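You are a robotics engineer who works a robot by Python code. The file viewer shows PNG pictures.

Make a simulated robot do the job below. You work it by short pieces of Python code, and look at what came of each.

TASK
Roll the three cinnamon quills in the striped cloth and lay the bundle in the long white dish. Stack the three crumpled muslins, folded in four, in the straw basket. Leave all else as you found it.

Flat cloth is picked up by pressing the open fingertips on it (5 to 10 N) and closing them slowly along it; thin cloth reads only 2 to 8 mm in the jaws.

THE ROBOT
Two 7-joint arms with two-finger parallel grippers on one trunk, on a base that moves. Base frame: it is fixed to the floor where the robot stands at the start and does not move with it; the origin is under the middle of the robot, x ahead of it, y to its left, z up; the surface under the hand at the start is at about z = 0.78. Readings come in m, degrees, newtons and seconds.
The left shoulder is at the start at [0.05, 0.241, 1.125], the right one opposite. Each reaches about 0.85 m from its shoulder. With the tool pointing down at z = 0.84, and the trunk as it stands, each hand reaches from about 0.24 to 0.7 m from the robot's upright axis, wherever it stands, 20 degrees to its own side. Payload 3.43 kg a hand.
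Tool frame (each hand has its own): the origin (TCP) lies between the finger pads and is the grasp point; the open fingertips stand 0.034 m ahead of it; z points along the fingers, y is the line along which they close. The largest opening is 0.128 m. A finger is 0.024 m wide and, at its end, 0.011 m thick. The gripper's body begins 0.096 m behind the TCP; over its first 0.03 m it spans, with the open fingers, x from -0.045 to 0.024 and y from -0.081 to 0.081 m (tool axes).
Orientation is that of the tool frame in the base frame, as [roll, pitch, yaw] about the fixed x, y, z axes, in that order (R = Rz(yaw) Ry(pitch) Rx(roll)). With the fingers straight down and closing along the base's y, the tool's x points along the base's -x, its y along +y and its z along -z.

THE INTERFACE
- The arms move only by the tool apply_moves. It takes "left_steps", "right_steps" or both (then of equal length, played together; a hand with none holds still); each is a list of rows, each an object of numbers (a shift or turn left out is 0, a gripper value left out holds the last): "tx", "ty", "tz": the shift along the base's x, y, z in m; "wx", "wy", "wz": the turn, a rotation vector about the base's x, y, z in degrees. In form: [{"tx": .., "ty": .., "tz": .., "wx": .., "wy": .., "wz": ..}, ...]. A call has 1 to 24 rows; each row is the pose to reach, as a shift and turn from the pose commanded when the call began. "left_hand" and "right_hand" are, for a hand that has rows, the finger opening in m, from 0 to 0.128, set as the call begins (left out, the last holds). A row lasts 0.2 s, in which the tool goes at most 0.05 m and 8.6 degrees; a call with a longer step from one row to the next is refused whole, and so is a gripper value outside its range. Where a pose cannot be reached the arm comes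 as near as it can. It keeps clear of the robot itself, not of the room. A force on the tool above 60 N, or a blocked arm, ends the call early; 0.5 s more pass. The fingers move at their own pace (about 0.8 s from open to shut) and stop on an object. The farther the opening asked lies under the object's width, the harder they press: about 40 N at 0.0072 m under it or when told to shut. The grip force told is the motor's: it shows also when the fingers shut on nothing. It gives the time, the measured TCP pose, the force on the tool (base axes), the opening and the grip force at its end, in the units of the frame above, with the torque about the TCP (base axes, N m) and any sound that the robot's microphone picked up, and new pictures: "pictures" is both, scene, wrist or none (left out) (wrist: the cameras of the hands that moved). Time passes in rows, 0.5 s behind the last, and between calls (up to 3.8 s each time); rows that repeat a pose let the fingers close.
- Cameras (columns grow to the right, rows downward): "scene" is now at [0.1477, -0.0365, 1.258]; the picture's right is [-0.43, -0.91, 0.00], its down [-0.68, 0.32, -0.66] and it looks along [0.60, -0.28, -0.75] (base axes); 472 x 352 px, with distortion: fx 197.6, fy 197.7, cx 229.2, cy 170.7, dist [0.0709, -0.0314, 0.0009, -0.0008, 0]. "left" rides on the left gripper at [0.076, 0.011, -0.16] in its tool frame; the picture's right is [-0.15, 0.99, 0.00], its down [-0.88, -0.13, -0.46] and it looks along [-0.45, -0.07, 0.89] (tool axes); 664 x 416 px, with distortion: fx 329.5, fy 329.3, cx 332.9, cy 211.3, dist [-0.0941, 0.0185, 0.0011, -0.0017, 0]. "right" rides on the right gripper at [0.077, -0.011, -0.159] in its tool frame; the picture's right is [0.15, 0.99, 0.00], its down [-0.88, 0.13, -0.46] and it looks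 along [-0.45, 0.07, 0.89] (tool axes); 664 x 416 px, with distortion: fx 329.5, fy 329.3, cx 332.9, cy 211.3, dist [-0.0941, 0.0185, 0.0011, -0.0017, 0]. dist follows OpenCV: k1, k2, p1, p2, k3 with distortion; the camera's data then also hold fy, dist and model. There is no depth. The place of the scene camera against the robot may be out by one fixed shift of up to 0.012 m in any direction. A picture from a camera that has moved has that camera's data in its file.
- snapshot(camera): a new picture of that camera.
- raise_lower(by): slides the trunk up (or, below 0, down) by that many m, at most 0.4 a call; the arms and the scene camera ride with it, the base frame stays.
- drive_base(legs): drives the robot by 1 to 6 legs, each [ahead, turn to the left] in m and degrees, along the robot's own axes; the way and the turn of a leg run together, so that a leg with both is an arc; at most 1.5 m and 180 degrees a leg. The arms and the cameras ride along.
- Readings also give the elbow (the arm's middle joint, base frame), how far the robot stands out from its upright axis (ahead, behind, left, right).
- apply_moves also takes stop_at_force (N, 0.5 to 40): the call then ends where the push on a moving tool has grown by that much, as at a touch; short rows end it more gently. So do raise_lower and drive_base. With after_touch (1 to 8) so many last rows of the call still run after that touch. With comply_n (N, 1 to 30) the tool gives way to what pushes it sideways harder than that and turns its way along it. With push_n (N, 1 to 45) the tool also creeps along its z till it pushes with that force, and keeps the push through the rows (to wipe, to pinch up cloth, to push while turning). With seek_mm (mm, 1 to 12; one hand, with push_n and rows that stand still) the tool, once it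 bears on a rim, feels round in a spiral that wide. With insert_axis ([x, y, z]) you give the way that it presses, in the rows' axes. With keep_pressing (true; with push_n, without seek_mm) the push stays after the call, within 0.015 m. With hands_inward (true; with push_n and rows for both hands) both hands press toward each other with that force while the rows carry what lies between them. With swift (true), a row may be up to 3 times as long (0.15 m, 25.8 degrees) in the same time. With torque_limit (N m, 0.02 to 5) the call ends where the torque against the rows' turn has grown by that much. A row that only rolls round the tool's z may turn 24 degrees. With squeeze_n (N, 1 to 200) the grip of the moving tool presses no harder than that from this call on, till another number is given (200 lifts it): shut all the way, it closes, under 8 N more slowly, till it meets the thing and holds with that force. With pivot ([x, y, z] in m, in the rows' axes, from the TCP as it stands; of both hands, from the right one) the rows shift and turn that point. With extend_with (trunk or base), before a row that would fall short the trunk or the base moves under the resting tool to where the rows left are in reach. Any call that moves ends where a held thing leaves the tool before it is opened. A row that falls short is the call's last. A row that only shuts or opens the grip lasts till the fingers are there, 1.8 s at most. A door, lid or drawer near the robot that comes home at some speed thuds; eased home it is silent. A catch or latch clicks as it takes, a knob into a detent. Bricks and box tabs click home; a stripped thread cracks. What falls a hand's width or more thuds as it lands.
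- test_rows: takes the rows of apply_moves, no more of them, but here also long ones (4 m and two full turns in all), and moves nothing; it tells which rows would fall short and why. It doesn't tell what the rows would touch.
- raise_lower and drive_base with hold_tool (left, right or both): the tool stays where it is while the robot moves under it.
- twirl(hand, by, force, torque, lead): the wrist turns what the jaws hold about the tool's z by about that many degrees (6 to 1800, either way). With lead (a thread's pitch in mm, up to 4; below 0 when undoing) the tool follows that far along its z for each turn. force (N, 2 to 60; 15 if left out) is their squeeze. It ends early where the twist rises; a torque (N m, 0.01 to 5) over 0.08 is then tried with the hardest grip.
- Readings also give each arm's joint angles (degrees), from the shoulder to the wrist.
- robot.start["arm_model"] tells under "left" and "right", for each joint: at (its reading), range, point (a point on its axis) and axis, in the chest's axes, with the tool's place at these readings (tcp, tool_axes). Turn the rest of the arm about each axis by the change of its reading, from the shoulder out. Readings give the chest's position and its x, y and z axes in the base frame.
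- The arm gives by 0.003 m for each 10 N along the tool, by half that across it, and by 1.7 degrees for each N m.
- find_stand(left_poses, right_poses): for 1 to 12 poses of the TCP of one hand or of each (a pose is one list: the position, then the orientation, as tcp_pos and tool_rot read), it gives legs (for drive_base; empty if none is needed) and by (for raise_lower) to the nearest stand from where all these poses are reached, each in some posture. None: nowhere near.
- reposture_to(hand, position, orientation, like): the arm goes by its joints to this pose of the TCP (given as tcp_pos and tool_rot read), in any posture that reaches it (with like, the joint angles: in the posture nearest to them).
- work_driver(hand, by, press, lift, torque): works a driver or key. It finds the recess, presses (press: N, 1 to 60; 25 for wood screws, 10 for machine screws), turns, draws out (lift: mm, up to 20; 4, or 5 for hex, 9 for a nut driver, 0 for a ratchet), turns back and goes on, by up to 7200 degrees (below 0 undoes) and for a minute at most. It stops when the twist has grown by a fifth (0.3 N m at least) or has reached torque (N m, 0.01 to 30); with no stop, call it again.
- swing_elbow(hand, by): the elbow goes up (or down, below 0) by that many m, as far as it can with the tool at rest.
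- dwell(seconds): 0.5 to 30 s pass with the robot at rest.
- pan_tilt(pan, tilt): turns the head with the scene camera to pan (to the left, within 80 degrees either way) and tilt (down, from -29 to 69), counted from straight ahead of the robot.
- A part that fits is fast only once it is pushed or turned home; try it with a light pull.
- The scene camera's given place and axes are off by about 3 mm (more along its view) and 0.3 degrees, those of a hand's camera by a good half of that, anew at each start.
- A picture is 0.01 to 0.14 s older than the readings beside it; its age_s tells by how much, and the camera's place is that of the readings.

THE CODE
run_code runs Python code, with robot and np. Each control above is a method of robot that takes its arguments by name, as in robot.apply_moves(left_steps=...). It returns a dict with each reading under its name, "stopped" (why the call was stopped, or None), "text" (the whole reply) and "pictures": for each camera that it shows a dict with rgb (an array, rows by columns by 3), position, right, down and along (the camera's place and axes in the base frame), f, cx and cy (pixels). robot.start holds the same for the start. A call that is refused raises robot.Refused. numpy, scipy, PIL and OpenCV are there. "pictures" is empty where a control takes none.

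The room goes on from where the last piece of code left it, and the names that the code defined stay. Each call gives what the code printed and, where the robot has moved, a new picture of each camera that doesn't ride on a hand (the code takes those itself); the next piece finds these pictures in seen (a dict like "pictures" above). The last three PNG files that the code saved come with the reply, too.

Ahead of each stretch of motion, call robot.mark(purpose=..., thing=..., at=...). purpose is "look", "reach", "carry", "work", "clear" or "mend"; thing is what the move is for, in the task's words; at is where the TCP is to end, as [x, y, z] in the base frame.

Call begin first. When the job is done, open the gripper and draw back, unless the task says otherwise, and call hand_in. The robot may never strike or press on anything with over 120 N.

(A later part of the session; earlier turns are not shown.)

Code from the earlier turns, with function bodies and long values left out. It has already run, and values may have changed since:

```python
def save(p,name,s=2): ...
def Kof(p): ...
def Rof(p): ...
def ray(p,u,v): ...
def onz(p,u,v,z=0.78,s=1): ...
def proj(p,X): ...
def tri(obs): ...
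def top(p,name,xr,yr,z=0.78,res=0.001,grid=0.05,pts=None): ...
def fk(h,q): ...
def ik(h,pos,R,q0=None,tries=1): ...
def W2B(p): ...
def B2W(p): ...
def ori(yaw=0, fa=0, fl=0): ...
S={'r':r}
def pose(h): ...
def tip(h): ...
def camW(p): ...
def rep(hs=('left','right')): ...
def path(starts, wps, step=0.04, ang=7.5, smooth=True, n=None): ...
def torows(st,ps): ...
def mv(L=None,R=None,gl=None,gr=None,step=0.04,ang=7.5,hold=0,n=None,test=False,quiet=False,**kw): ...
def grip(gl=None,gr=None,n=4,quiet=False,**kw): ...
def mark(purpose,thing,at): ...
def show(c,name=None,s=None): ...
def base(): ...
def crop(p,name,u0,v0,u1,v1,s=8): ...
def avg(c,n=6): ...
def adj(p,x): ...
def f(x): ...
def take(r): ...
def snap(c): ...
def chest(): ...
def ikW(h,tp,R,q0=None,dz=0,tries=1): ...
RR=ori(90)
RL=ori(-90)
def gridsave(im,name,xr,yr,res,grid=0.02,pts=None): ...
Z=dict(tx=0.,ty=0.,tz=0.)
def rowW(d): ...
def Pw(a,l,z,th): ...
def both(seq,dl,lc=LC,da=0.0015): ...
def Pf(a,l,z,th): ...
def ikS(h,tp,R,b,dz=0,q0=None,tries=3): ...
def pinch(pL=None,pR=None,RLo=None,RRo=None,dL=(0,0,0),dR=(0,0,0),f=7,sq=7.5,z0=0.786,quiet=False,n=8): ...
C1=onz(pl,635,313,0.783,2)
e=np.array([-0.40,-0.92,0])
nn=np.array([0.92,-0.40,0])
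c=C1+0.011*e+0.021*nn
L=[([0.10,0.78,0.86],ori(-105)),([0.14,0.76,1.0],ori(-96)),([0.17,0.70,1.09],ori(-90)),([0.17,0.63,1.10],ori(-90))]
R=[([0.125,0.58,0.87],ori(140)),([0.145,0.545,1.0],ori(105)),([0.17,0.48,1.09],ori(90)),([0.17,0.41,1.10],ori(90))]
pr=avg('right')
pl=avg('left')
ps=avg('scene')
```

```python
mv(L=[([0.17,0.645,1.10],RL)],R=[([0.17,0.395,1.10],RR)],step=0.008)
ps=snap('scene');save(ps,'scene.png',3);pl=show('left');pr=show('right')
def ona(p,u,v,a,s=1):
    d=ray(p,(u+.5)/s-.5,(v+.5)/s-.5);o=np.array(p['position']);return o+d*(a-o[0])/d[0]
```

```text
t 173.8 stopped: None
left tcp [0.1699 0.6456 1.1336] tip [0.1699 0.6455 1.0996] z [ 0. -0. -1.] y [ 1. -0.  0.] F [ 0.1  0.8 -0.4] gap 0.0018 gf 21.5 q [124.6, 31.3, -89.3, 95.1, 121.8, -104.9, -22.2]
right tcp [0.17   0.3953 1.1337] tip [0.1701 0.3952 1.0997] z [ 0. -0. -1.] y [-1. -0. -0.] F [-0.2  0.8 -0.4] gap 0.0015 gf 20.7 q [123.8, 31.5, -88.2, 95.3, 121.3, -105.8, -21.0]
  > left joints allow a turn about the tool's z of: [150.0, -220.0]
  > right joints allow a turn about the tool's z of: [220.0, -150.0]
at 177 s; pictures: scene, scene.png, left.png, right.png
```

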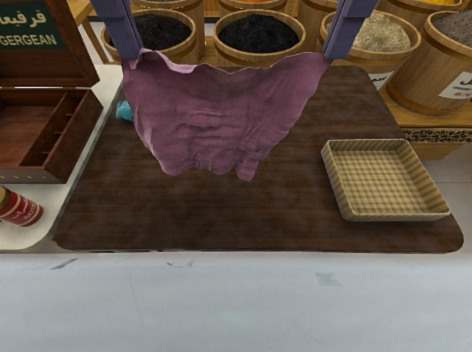

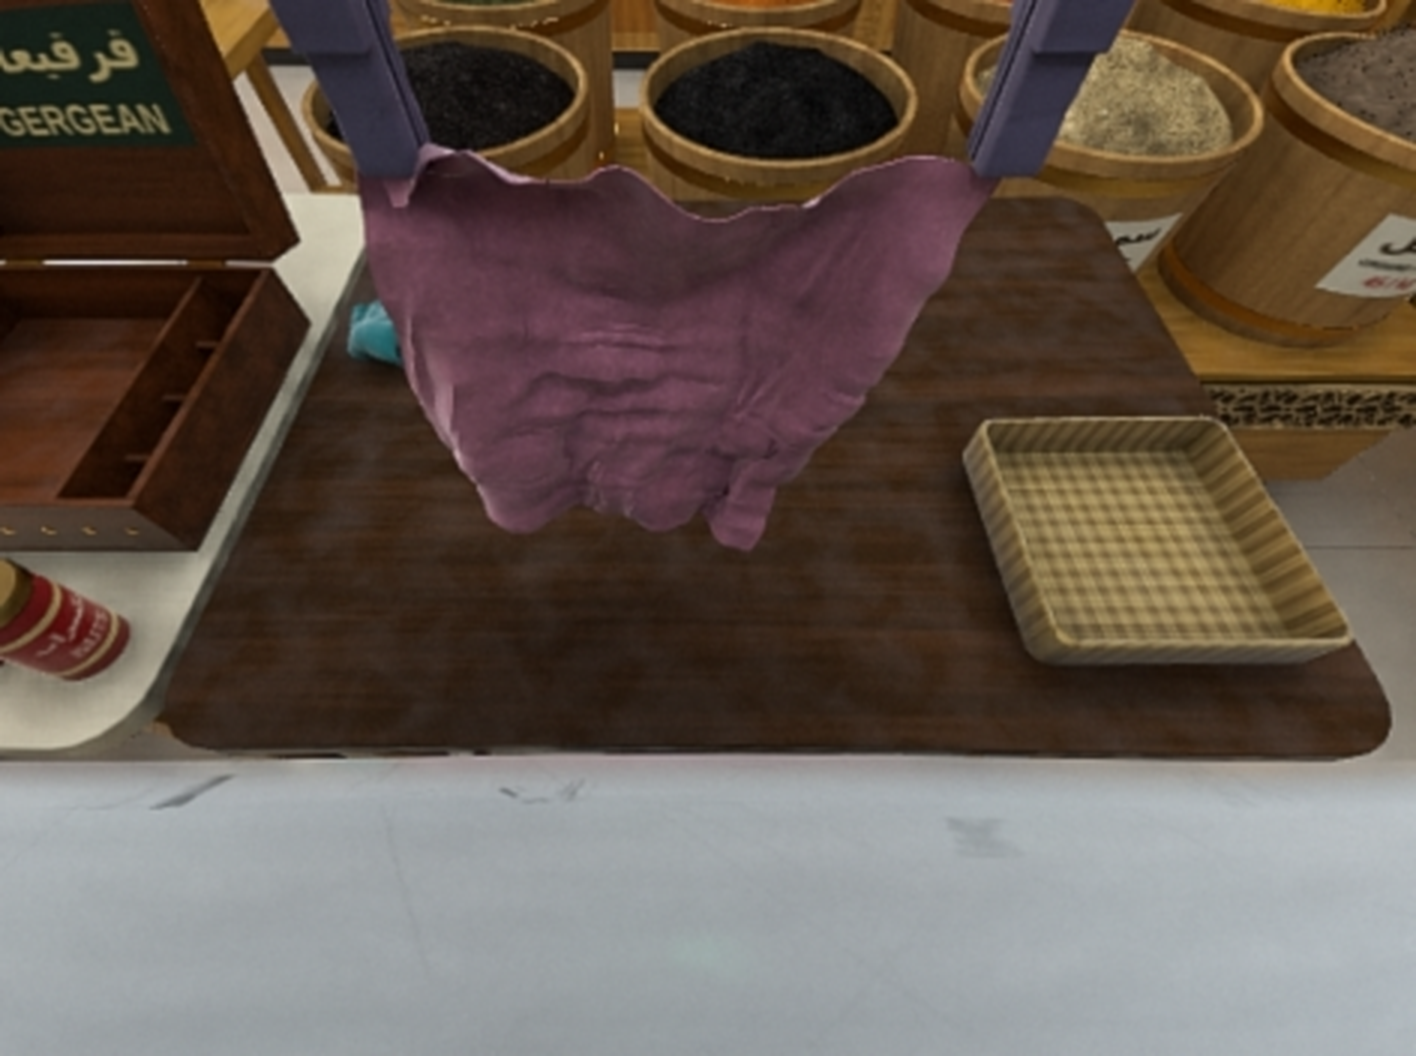

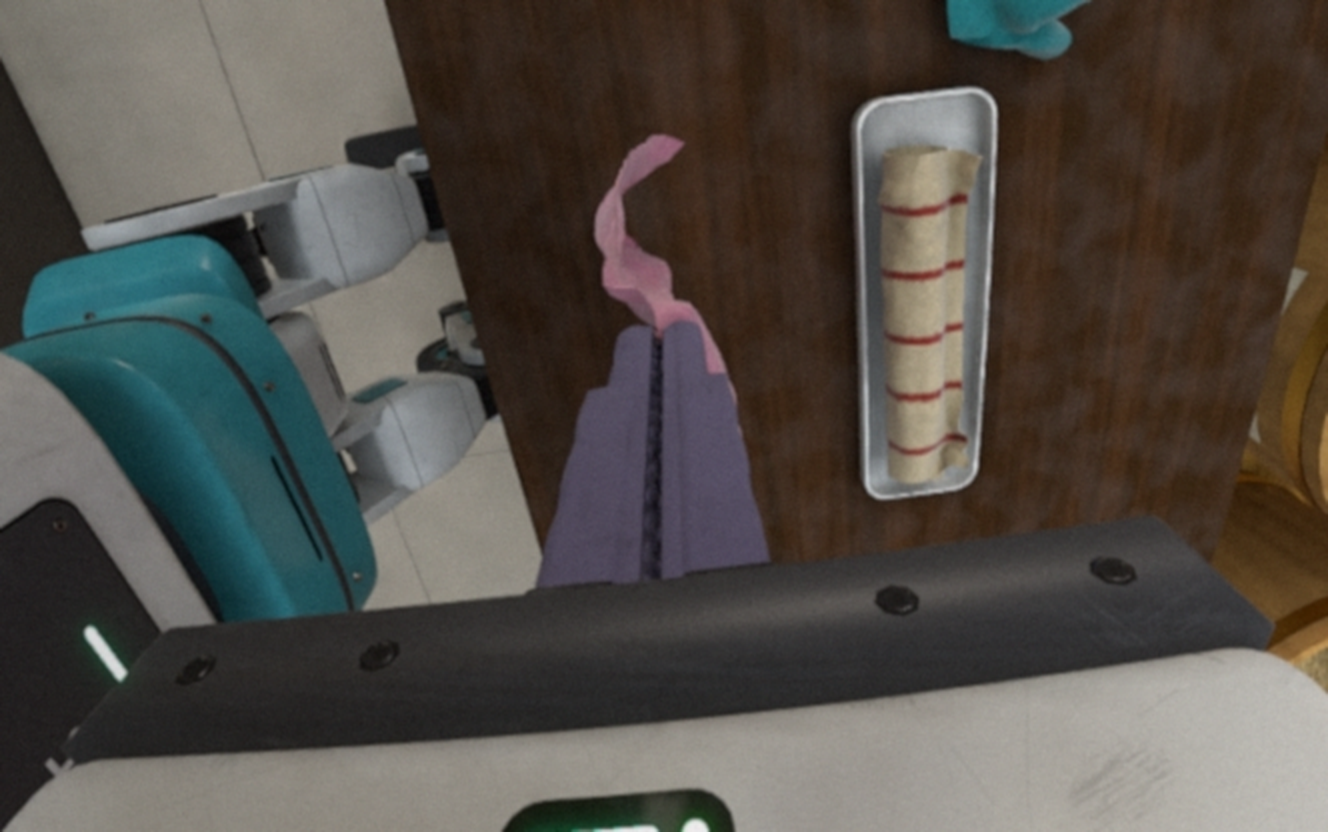

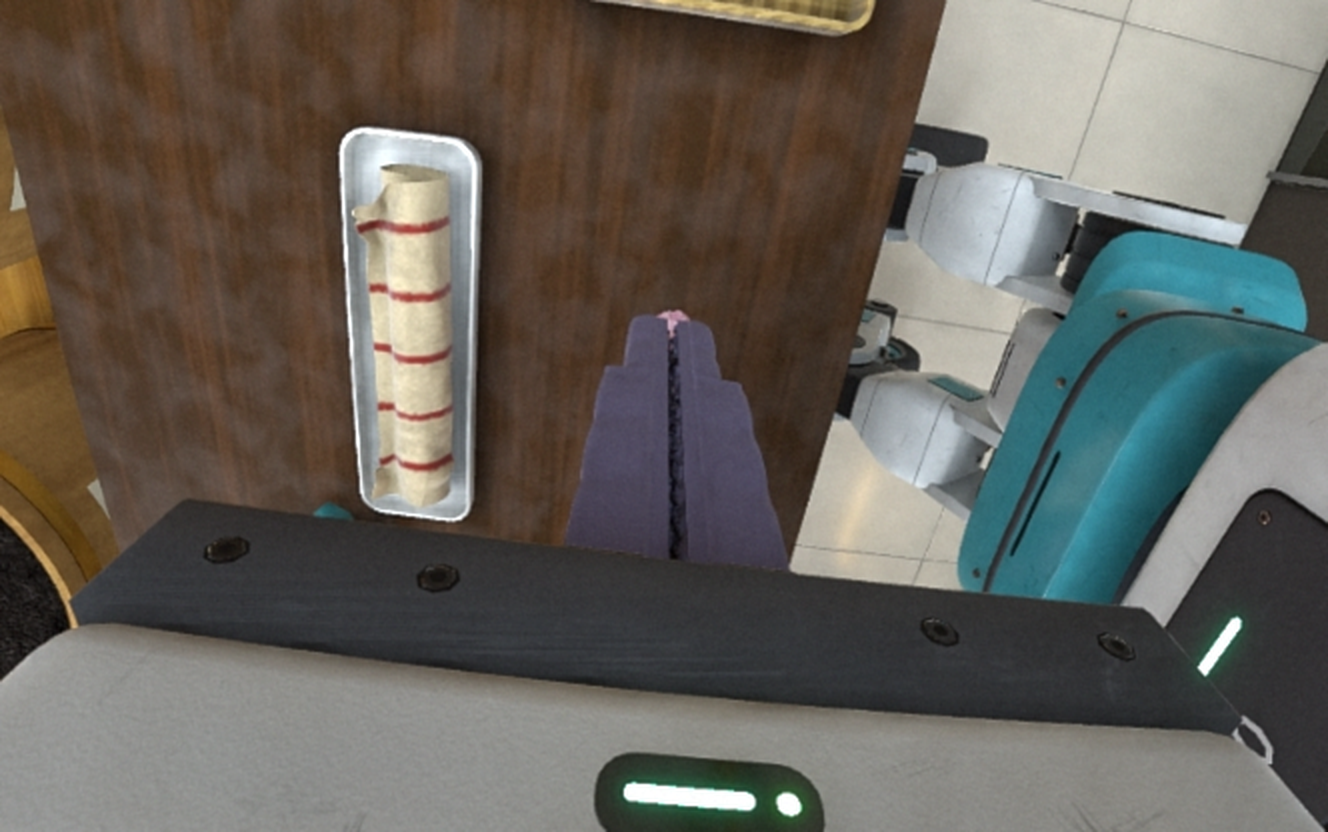

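```python
for uv in [(405,365),(465,470),(510,528),(580,505),(660,528),(750,548),(780,480),(865,400),(950,270),(720,220)]:
    print(uv,ona(ps,*uv,0.17,3).round(3))
print(tri([(ps,515,530,3),(pl,683,143,2)]))
crop(ps,'a.png',110,40,350,200,6)
```

```text
(405, 365) [0.17  0.69  0.988]
(465, 470) [0.17  0.689 0.884]
(510, 528) [0.17  0.678 0.799]
(580, 505) [0.17  0.613 0.836]
(660, 528) [0.17  0.55  0.799]
(750, 548) [0.17  0.469 0.762]
(780, 480) [0.17  0.456 0.872]
(865, 400) [0.17  0.414 0.96 ]
(950, 270) [0.17  0.397 1.052]
(720, 220) [0.17  0.511 1.079]
(array([0.185844  , 0.6849128 , 0.76678163]), [np.float64(0.0007080902599495636), np.float64(0.000708090259949342)])
at 177 s; pictures: a.png
```

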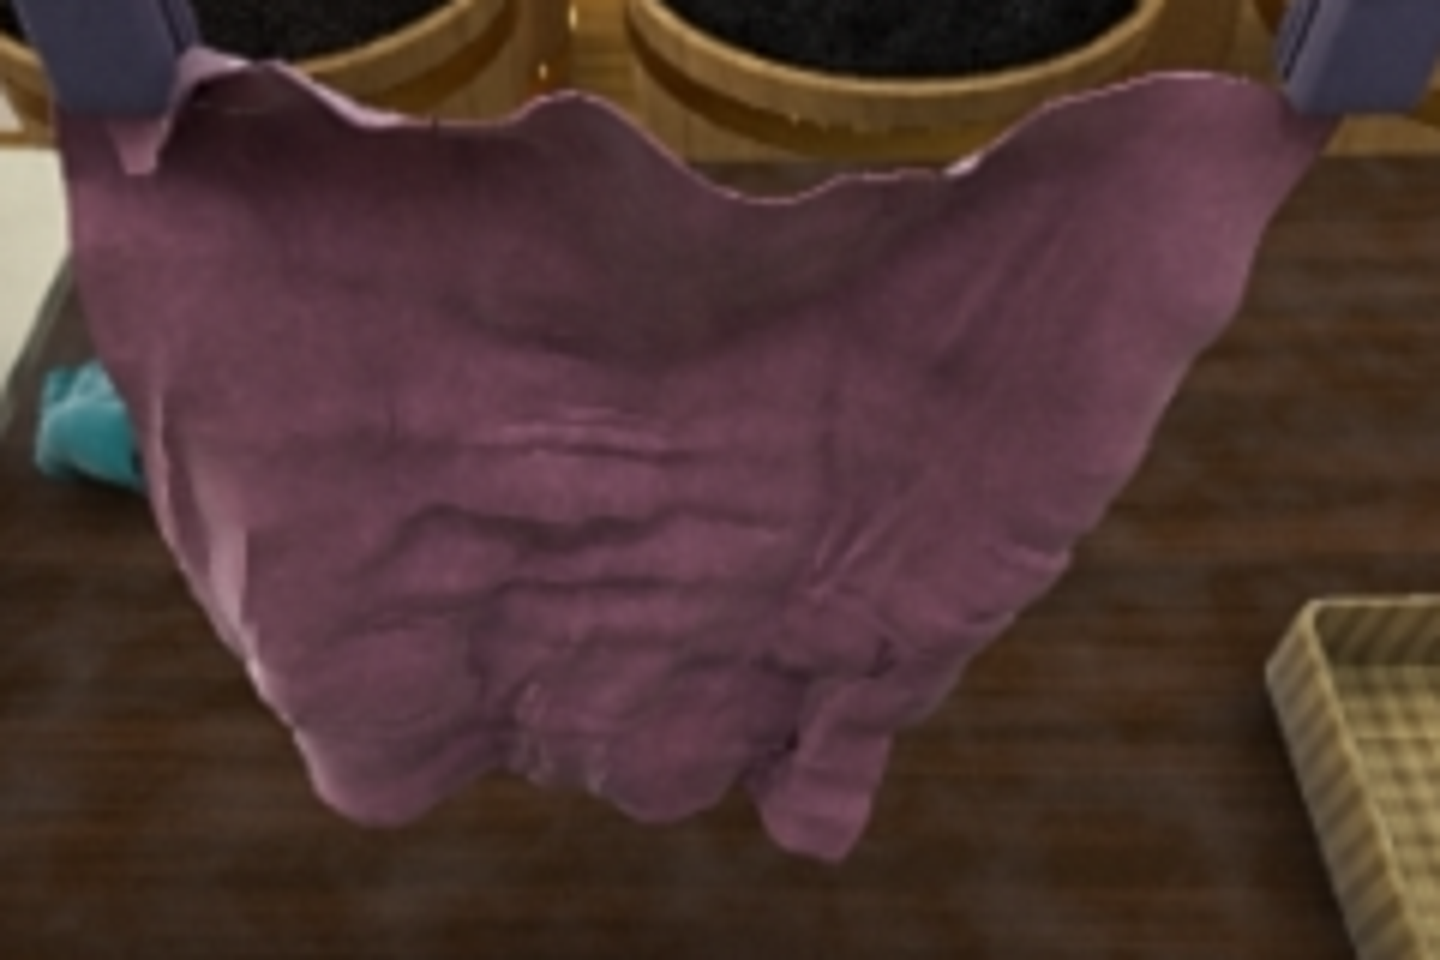

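```python
def two(seq,lc=0.52,half=0.127,dzl=0.0,dal=0.0):
    return [([a+dal,lc+half,z+dzl],ori(-90,fa)) for a,z,fa in seq],[([a,lc-half,z],ori(90,fa)) for a,z,fa in seq]
for seq in ([(0.08,1.12,0),(-0.02,1.11,0),(-0.02,1.0,0),(0.1,0.92,0)],[(0.08,1.12,0),(0.01,1.11,0),(0.01,1.05,0),(0.1,0.92,0)],[(0.08,1.12,-5),(-0.02,1.11,-12),(-0.02,1.0,-12),(0.1,0.92,0)]):
    L,R=two(seq,dzl=-0.015);mv(L=L,R=R,test=True)
```

```text
13 rows left hand would fall short: row 6, 7, 8 (row 6: the arm would meet the robot's body; short by 0.004 m and 0.0 degrees; another posture of the arm reaches the last pose; with extend_with the robot looks for a place from which the rows are in reach)
right hand would fall short: row 7, 8, 9, 10 (row 7: the arm would meet the robot's body; short by 0.026 m and 0.0 degrees; another posture of the arm reaches the last pose; with extend_with the robot looks for a place from which the rows are in reach)
11 rows every row is in reach
13 rows every row is in reach
at 177 s; pictures: scene
```

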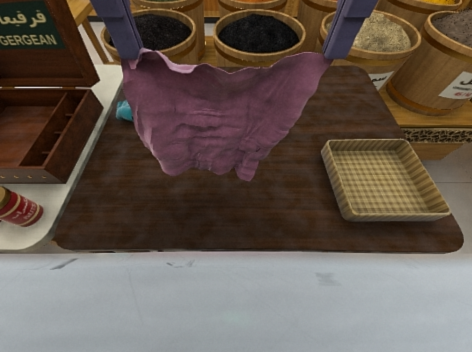

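```python
mark('work','pink muslin',[0.32,0.52,0.865])
def two(seq,lc=0.52,half=0.128):
    return [([a+da,lc+half,z+dz],ori(-90,fa)) for a,z,fa,da,dz in seq],[([a,lc-half,z],ori(90,fa)) for a,z,fa,da,dz in seq]
s1=[(0.10,1.125,-6,0,-0.015),(0.0,1.13,-13,0,-0.018),(-0.035,1.12,-16,0,-0.018),(-0.035,0.98,-16,0,-0.018)]
s2=[(-0.01,0.93,-16,-0.003,-0.017),(0.05,0.89,-15,-0.009,-0.013),(0.17,0.865,-12,-0.016,-0.008),(0.32,0.865,-8,-0.016,-0.008)]
L,R=two(s1+s2);t=mv(L=L,R=R,test=True)
if 'every row' in t['text']:
    L,R=two(s1);mv(L=L,R=R,step=0.025,quiet=True)
    pl=show('left');pr=show('right')
```

```text
20 rows every row is in reach
at 182 s; pictures: scene, left.png, right.png
```

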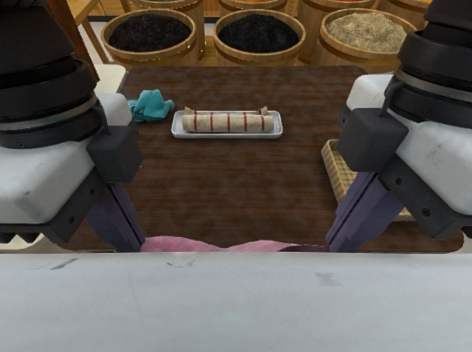

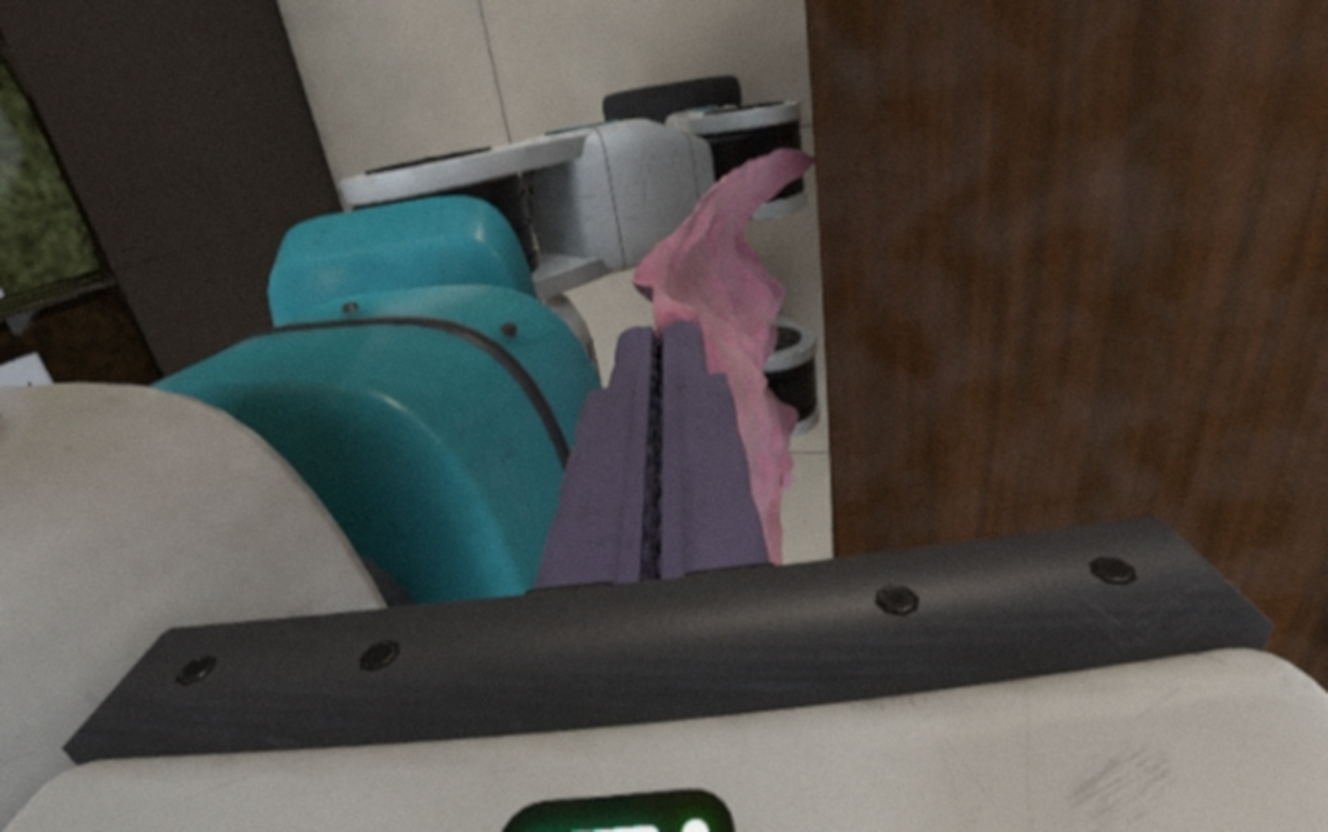

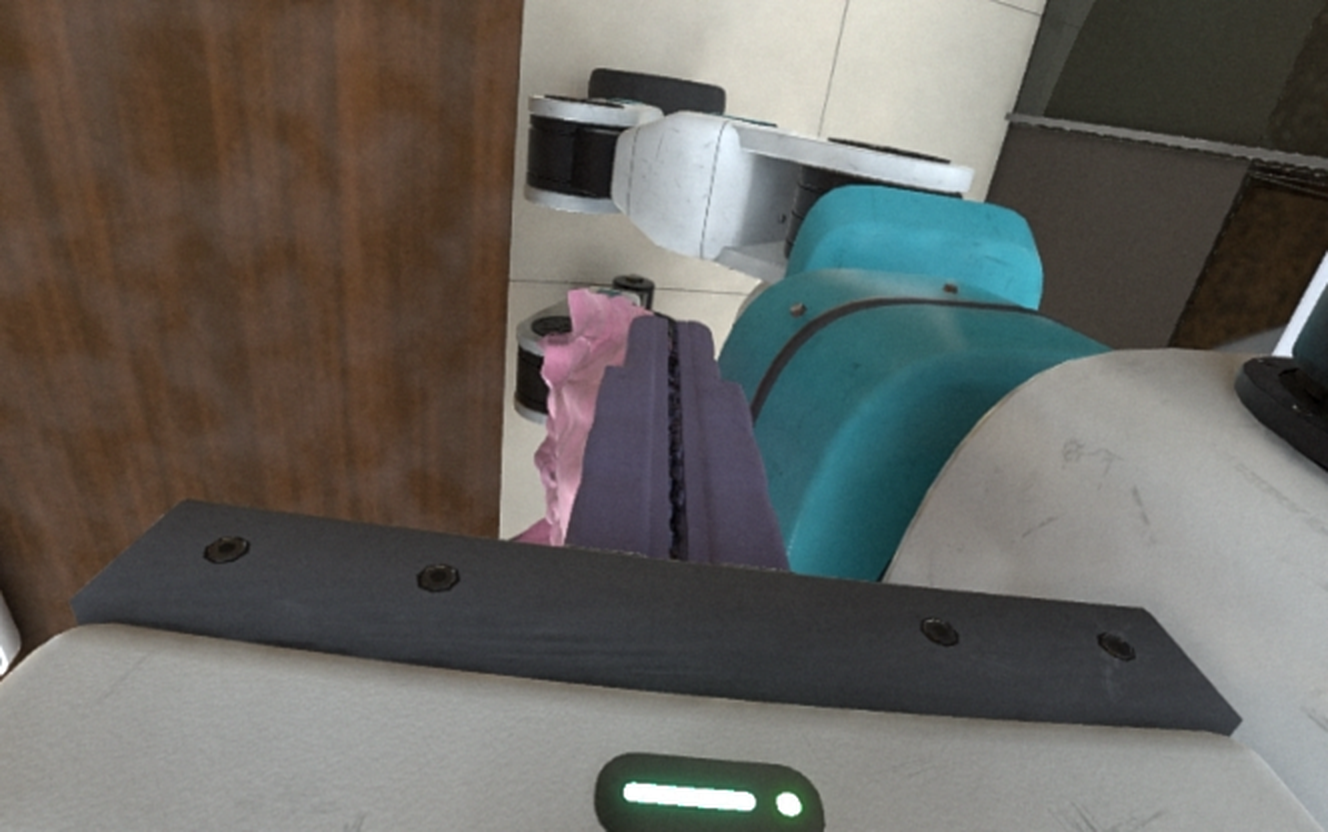

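```python
L,R=two(s2);mv(L=L,R=R,step=0.028)
pl=show('left');pr=show('right');ps=snap('scene')
top(ps,'a.png',(-0.02,0.42),(0.3,0.76),z=0.783,res=0.0005,grid=0.02)
```

```text
t 186.0 stopped: None
left tcp [0.3087 0.6482 0.891 ] tip [0.304  0.6481 0.8573] z [-0.14 -0.01 -0.99] y [ 0.99 -0.   -0.14] F [-1.5  1.6 -1.7] gap 0.0018 gf 22.0 q [98.2, 19.2, -104.9, 66.2, 107.9, -87.6, -45.5]
right tcp [0.3238 0.3921 0.8994] tip [0.3191 0.3923 0.8657] z [-0.14  0.01 -0.99] y [-0.99 -0.    0.14] F [-1.  -0.3  0.7] gap 0.0013 gf 20.9 q [99.1, 17.3, -106.2, 61.0, 109.8, -88.4, -48.6]
  > left joints allow a turn about the tool's z of: [120.0, -230.0]
  > right joints allow a turn about the tool's z of: [230.0, -120.0]
at 186 s; pictures: scene, left.png, right.png, a.png
```

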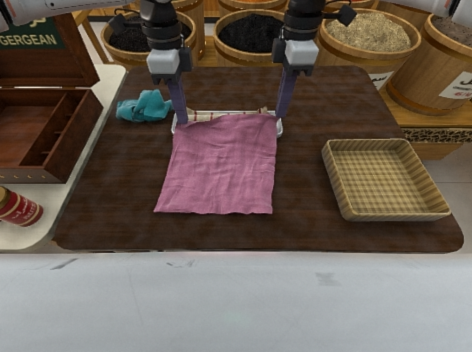

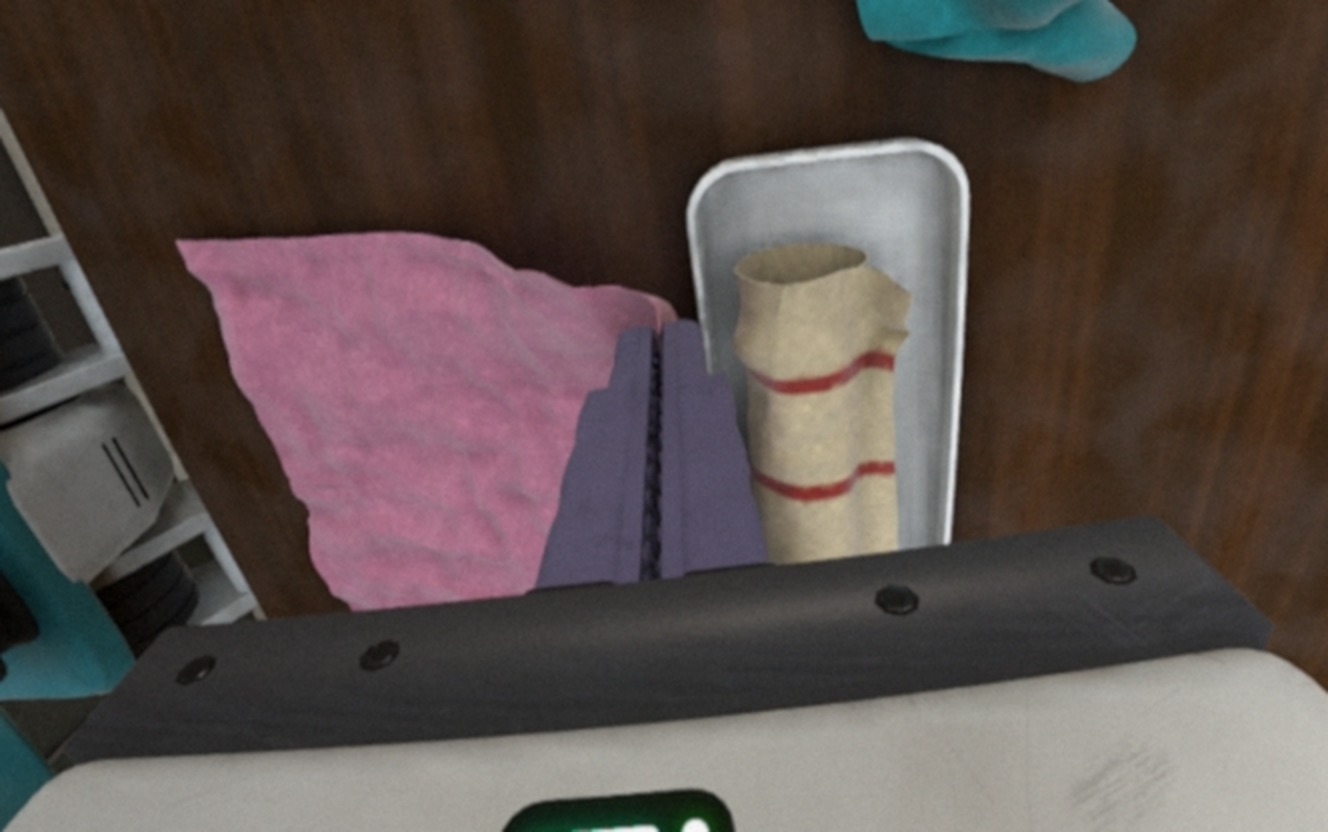

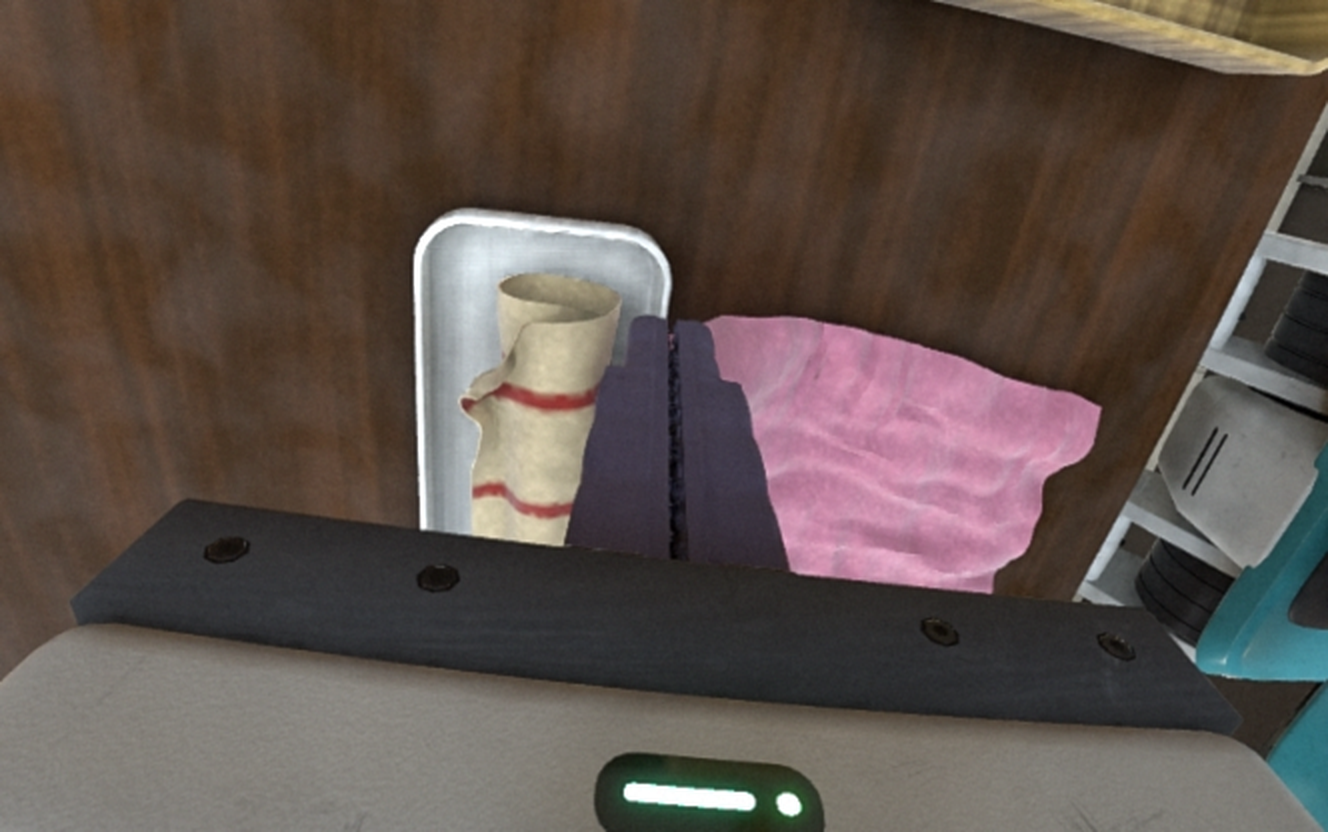

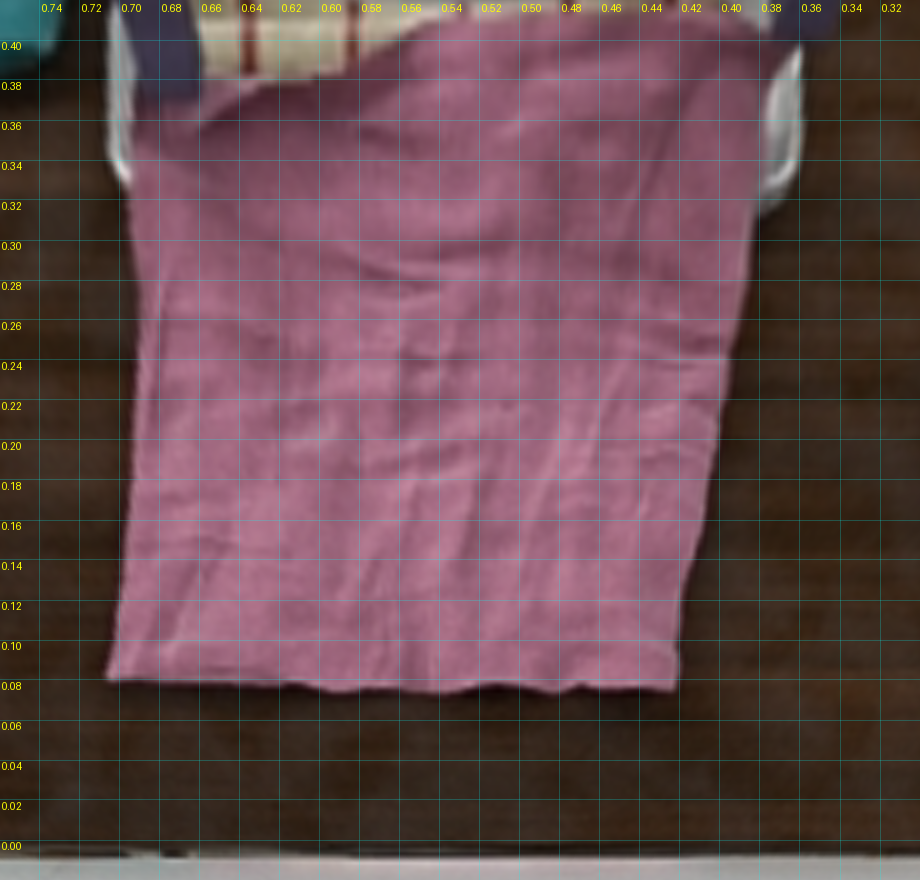

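```python
mark('work','pink muslin',[0.09,0.56,0.795])
Rs=[(0.275,0.398,0.895,-3),(0.22,0.408,0.903,2),(0.16,0.416,0.875,6),(0.112,0.421,0.828,9),(0.090,0.423,0.800,10)]
Ls=[(0.268,0.658,0.882,-3),(0.22,0.672,0.889,2),(0.168,0.682,0.865,6),(0.125,0.688,0.825,9),(0.106,0.690,0.800,10)]
L=[([a,l,z],ori(-90,f)) for a,l,z,f in Ls];R=[([a,l,z],ori(90,f)) for a,l,z,f in Rs]
t=mv(L=L,R=R,test=True)
mv(L=L,R=R,step=0.024)
pl=show('left');pr=show('right');ps=snap('scene')
top(ps,'a.png',(-0.02,0.32),(0.36,0.76),z=0.785,res=0.0005,grid=0.02)
```

```text
8 rows every row is in reach
t 189.2 stopped: None
left tcp [0.0999 0.6893 0.8335] tip [0.1057 0.6894 0.8   ] z [ 0.17  0.   -0.99] y [0.99 0.   0.17] F [ 0.7  2.5 -0.7] gap 0.0018 gf 22.3 q [103.4, 45.7, -118.2, 138.0, 72.0, -71.3, 4.4]
right tcp [0.0845 0.4231 0.8337] tip [0.0903 0.423  0.8002] z [ 0.17 -0.   -0.99] y [-0.99  0.   -0.17] F [ 0.4 -0.4 -0.1] gap 0.0013 gf 20.8 q [104.1, 27.5, -116.5, 134.9, 74.9, -70.3, 19.7]
  > left joints allow a turn about the tool's z of: [180.0, -170.0]
  > right joints allow a turn about the tool's z of: [160.0, -200.0]
at 189 s; pictures: scene, left.png, right.png, a.png
```

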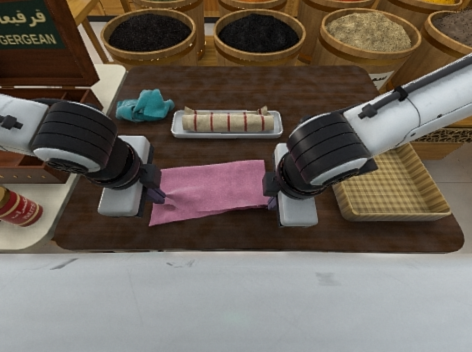

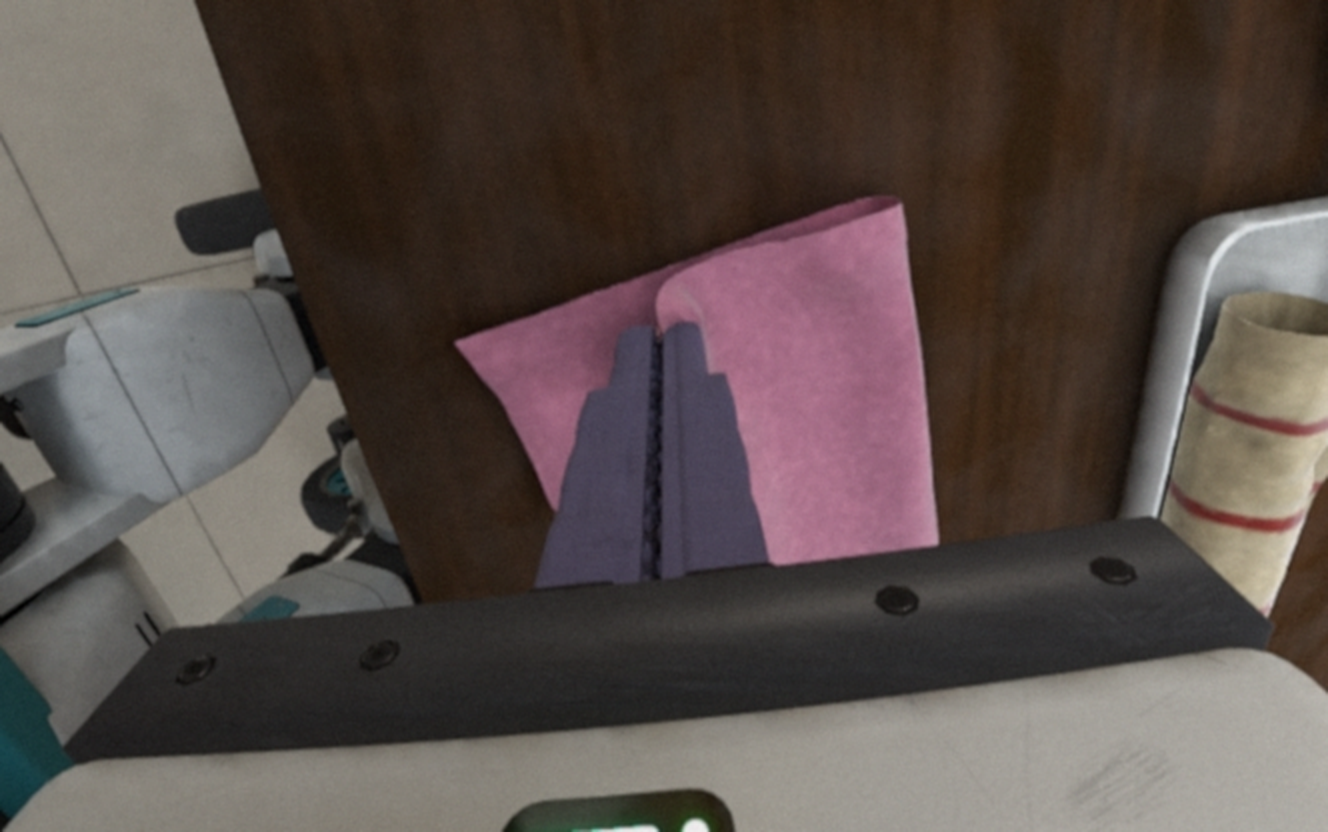

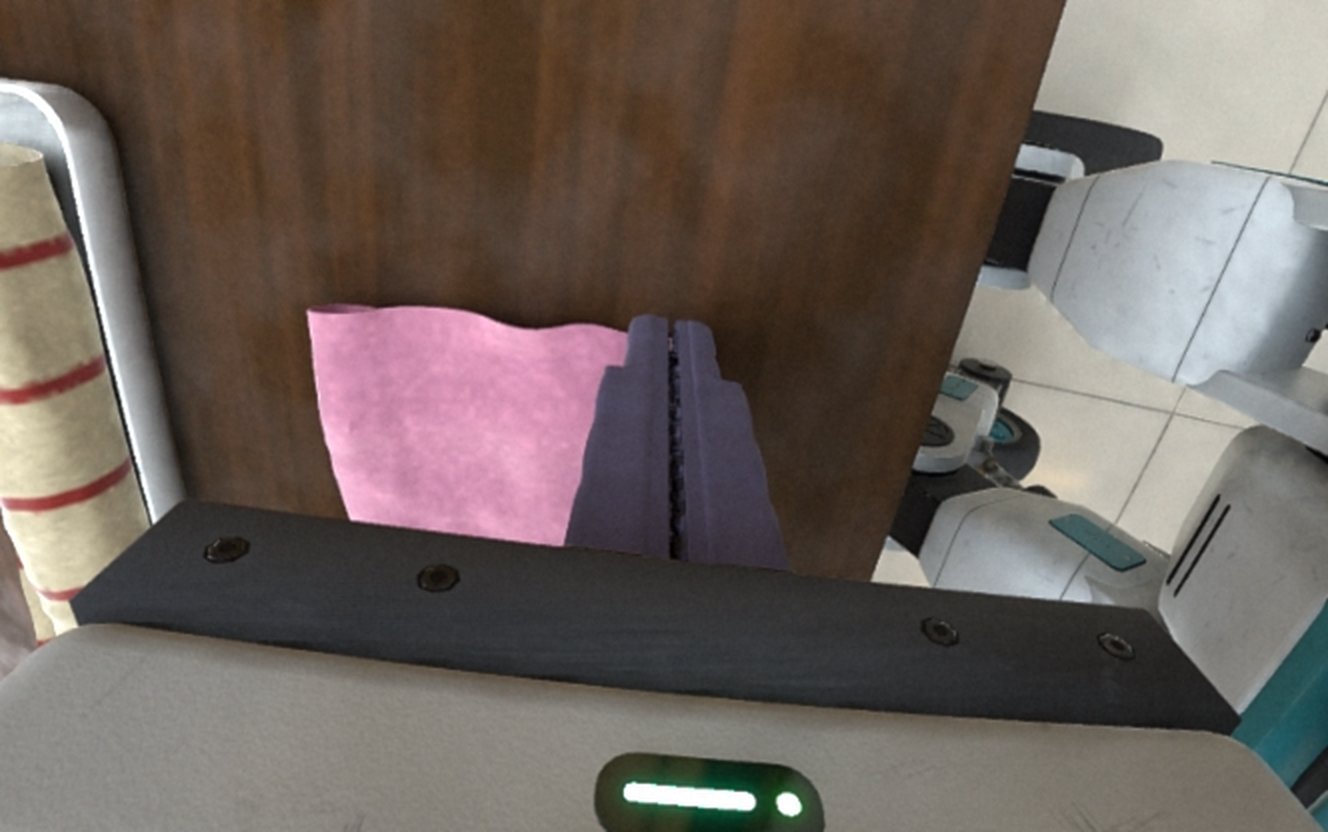

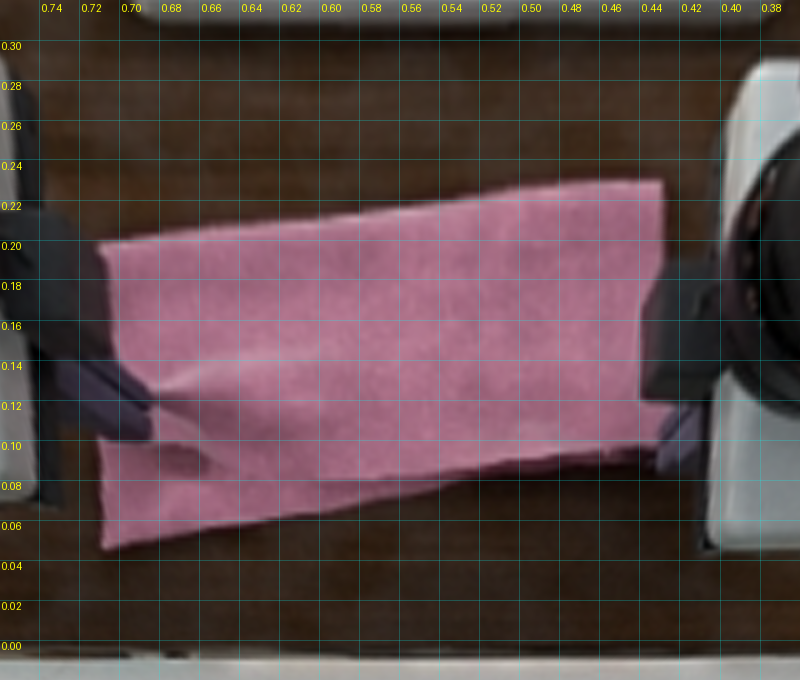

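```python
mark('mend','pink muslin',[0.086,0.56,0.797])
Rs=[(0.125,0.426,0.832,8),(0.175,0.428,0.877,4),(0.215,0.428,0.912,0)]
Ls=[(0.13,0.691,0.826,8),(0.165,0.693,0.862,4),(0.185,0.693,0.900,0)]
def LR(Ls,Rs,yl=-90,yr=90): return [([a,l,z],ori(yl,f)) for a,l,z,f in Ls],[([a,l,z],ori(yr,f)) for a,l,z,f in Rs]
L,R=LR(Ls,Rs);mv(L=L,R=R,step=0.028,quiet=True)
pl=show('left');pr=show('right');ps=snap('scene')
top(ps,'a.png',(-0.02,0.32),(0.36,0.76),z=0.783,res=0.0005,grid=0.02)
```

```text
at 192 s; pictures: scene, left.png, right.png, a.png
```

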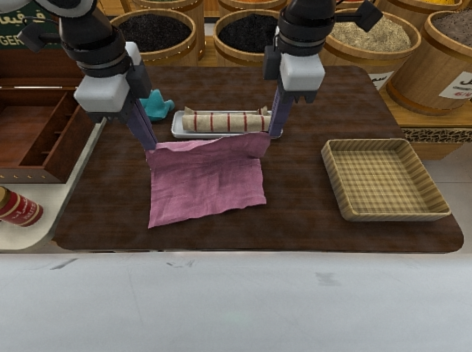

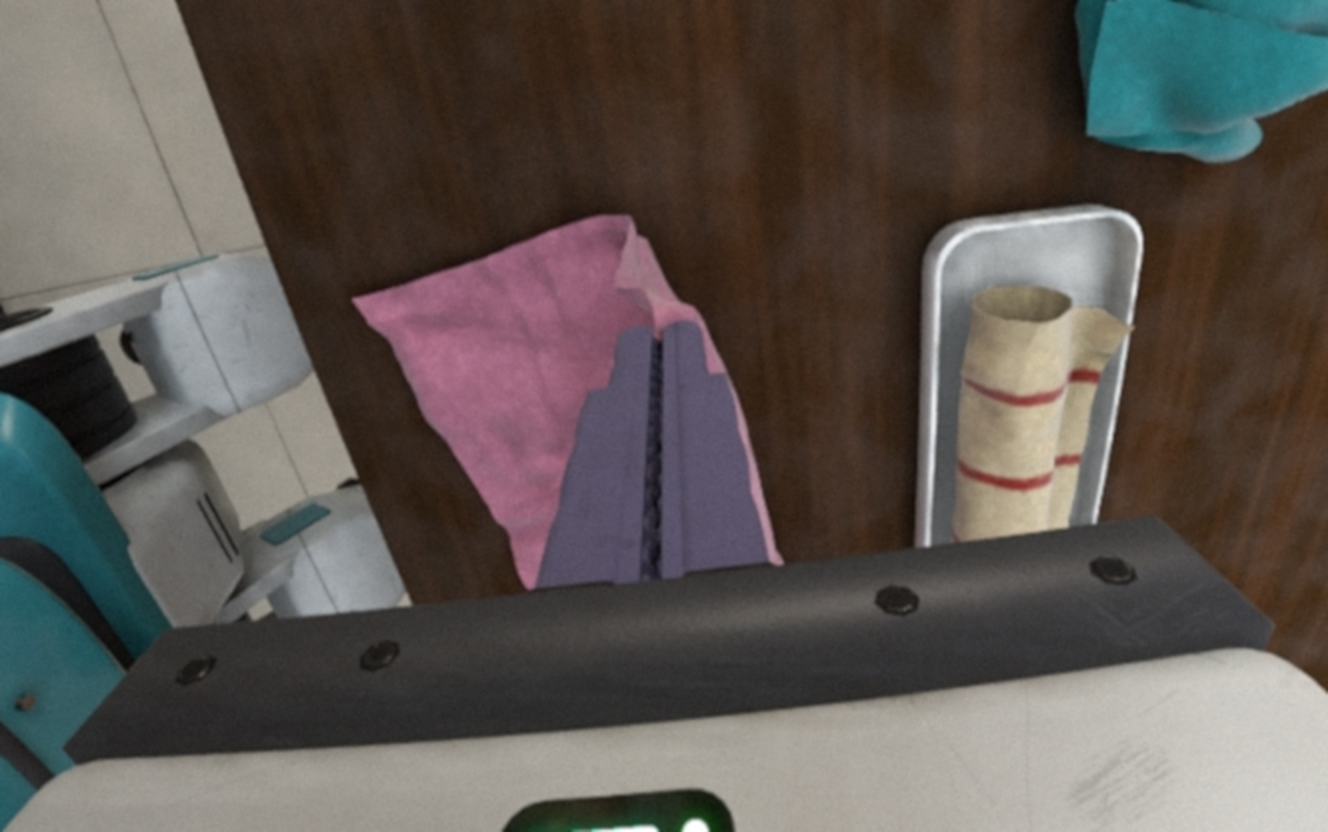

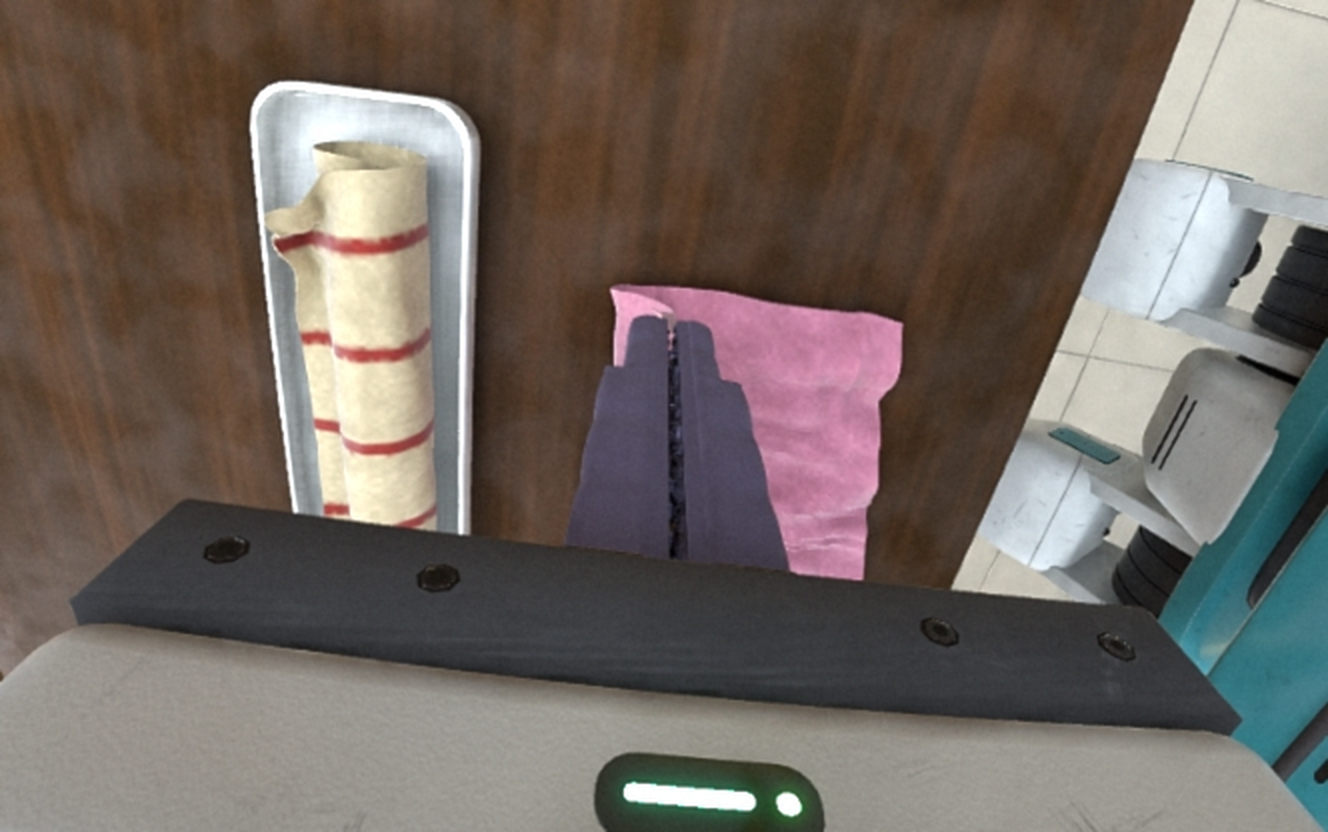

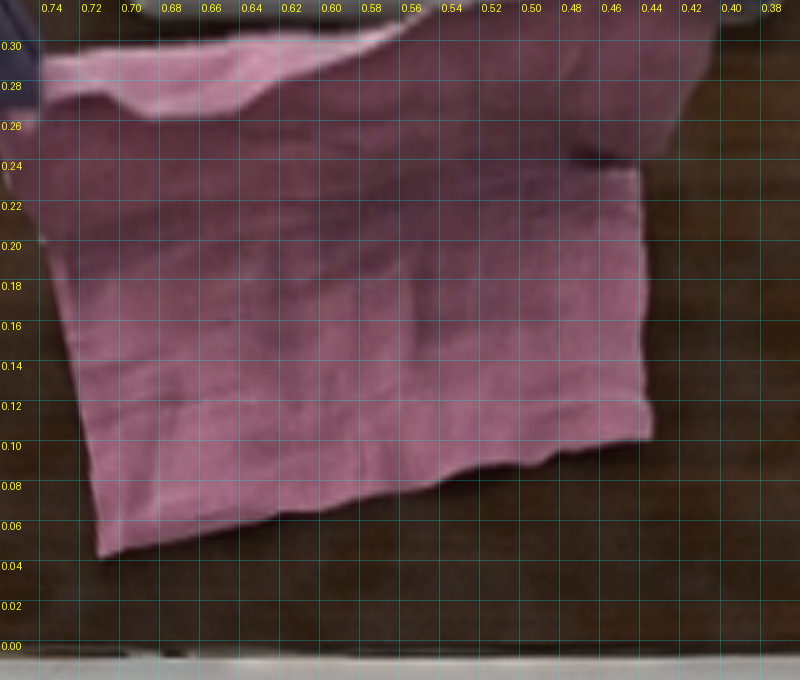

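```python
Ls=[(0.152,0.711,0.866,3),(0.12,0.711,0.836,6),(0.093,0.706,0.811,8),(0.075,0.702,0.797,8)]
Rs=[(0.192,0.446,0.880,3),(0.16,0.446,0.846,6),(0.13,0.440,0.815,8),(0.110,0.436,0.797,8)]
L,R=LR(Ls,Rs,-80,100);mv(L=L,R=R,step=0.022)
pl=show('left');pr=show('right');ps=snap('scene')
top(ps,'a.png',(-0.02,0.32),(0.38,0.78),z=0.785,res=0.0005,grid=0.02)
```

```text
t 194.4 stopped: None
left tcp [0.0694 0.7021 0.8314] tip [0.074  0.7021 0.7977] z [ 0.13  0.   -0.99] y [0.98 0.18 0.13] F [ 1.4  0.1 -0.1] gap 0.0018 gf 21.9 q [103.1, 49.3, -119.6, 142.7, 71.3, -72.0, 15.3]
right tcp [0.1048 0.436  0.8315] tip [0.1093 0.4359 0.7978] z [ 0.13 -0.   -0.99] y [-0.98 -0.17 -0.13] F [ 0.6  0.2 -1.2] gap 0.0013 gf 20.8 q [103.8, 25.5, -116.1, 128.2, 79.6, -68.5, 4.1]
  > left joints allow a turn about the tool's z of: [190.0, -160.0]
  > right joints allow a turn about the tool's z of: [170.0, -180.0]
at 196 s; pictures: scene, left.png, right.png, a.png
```

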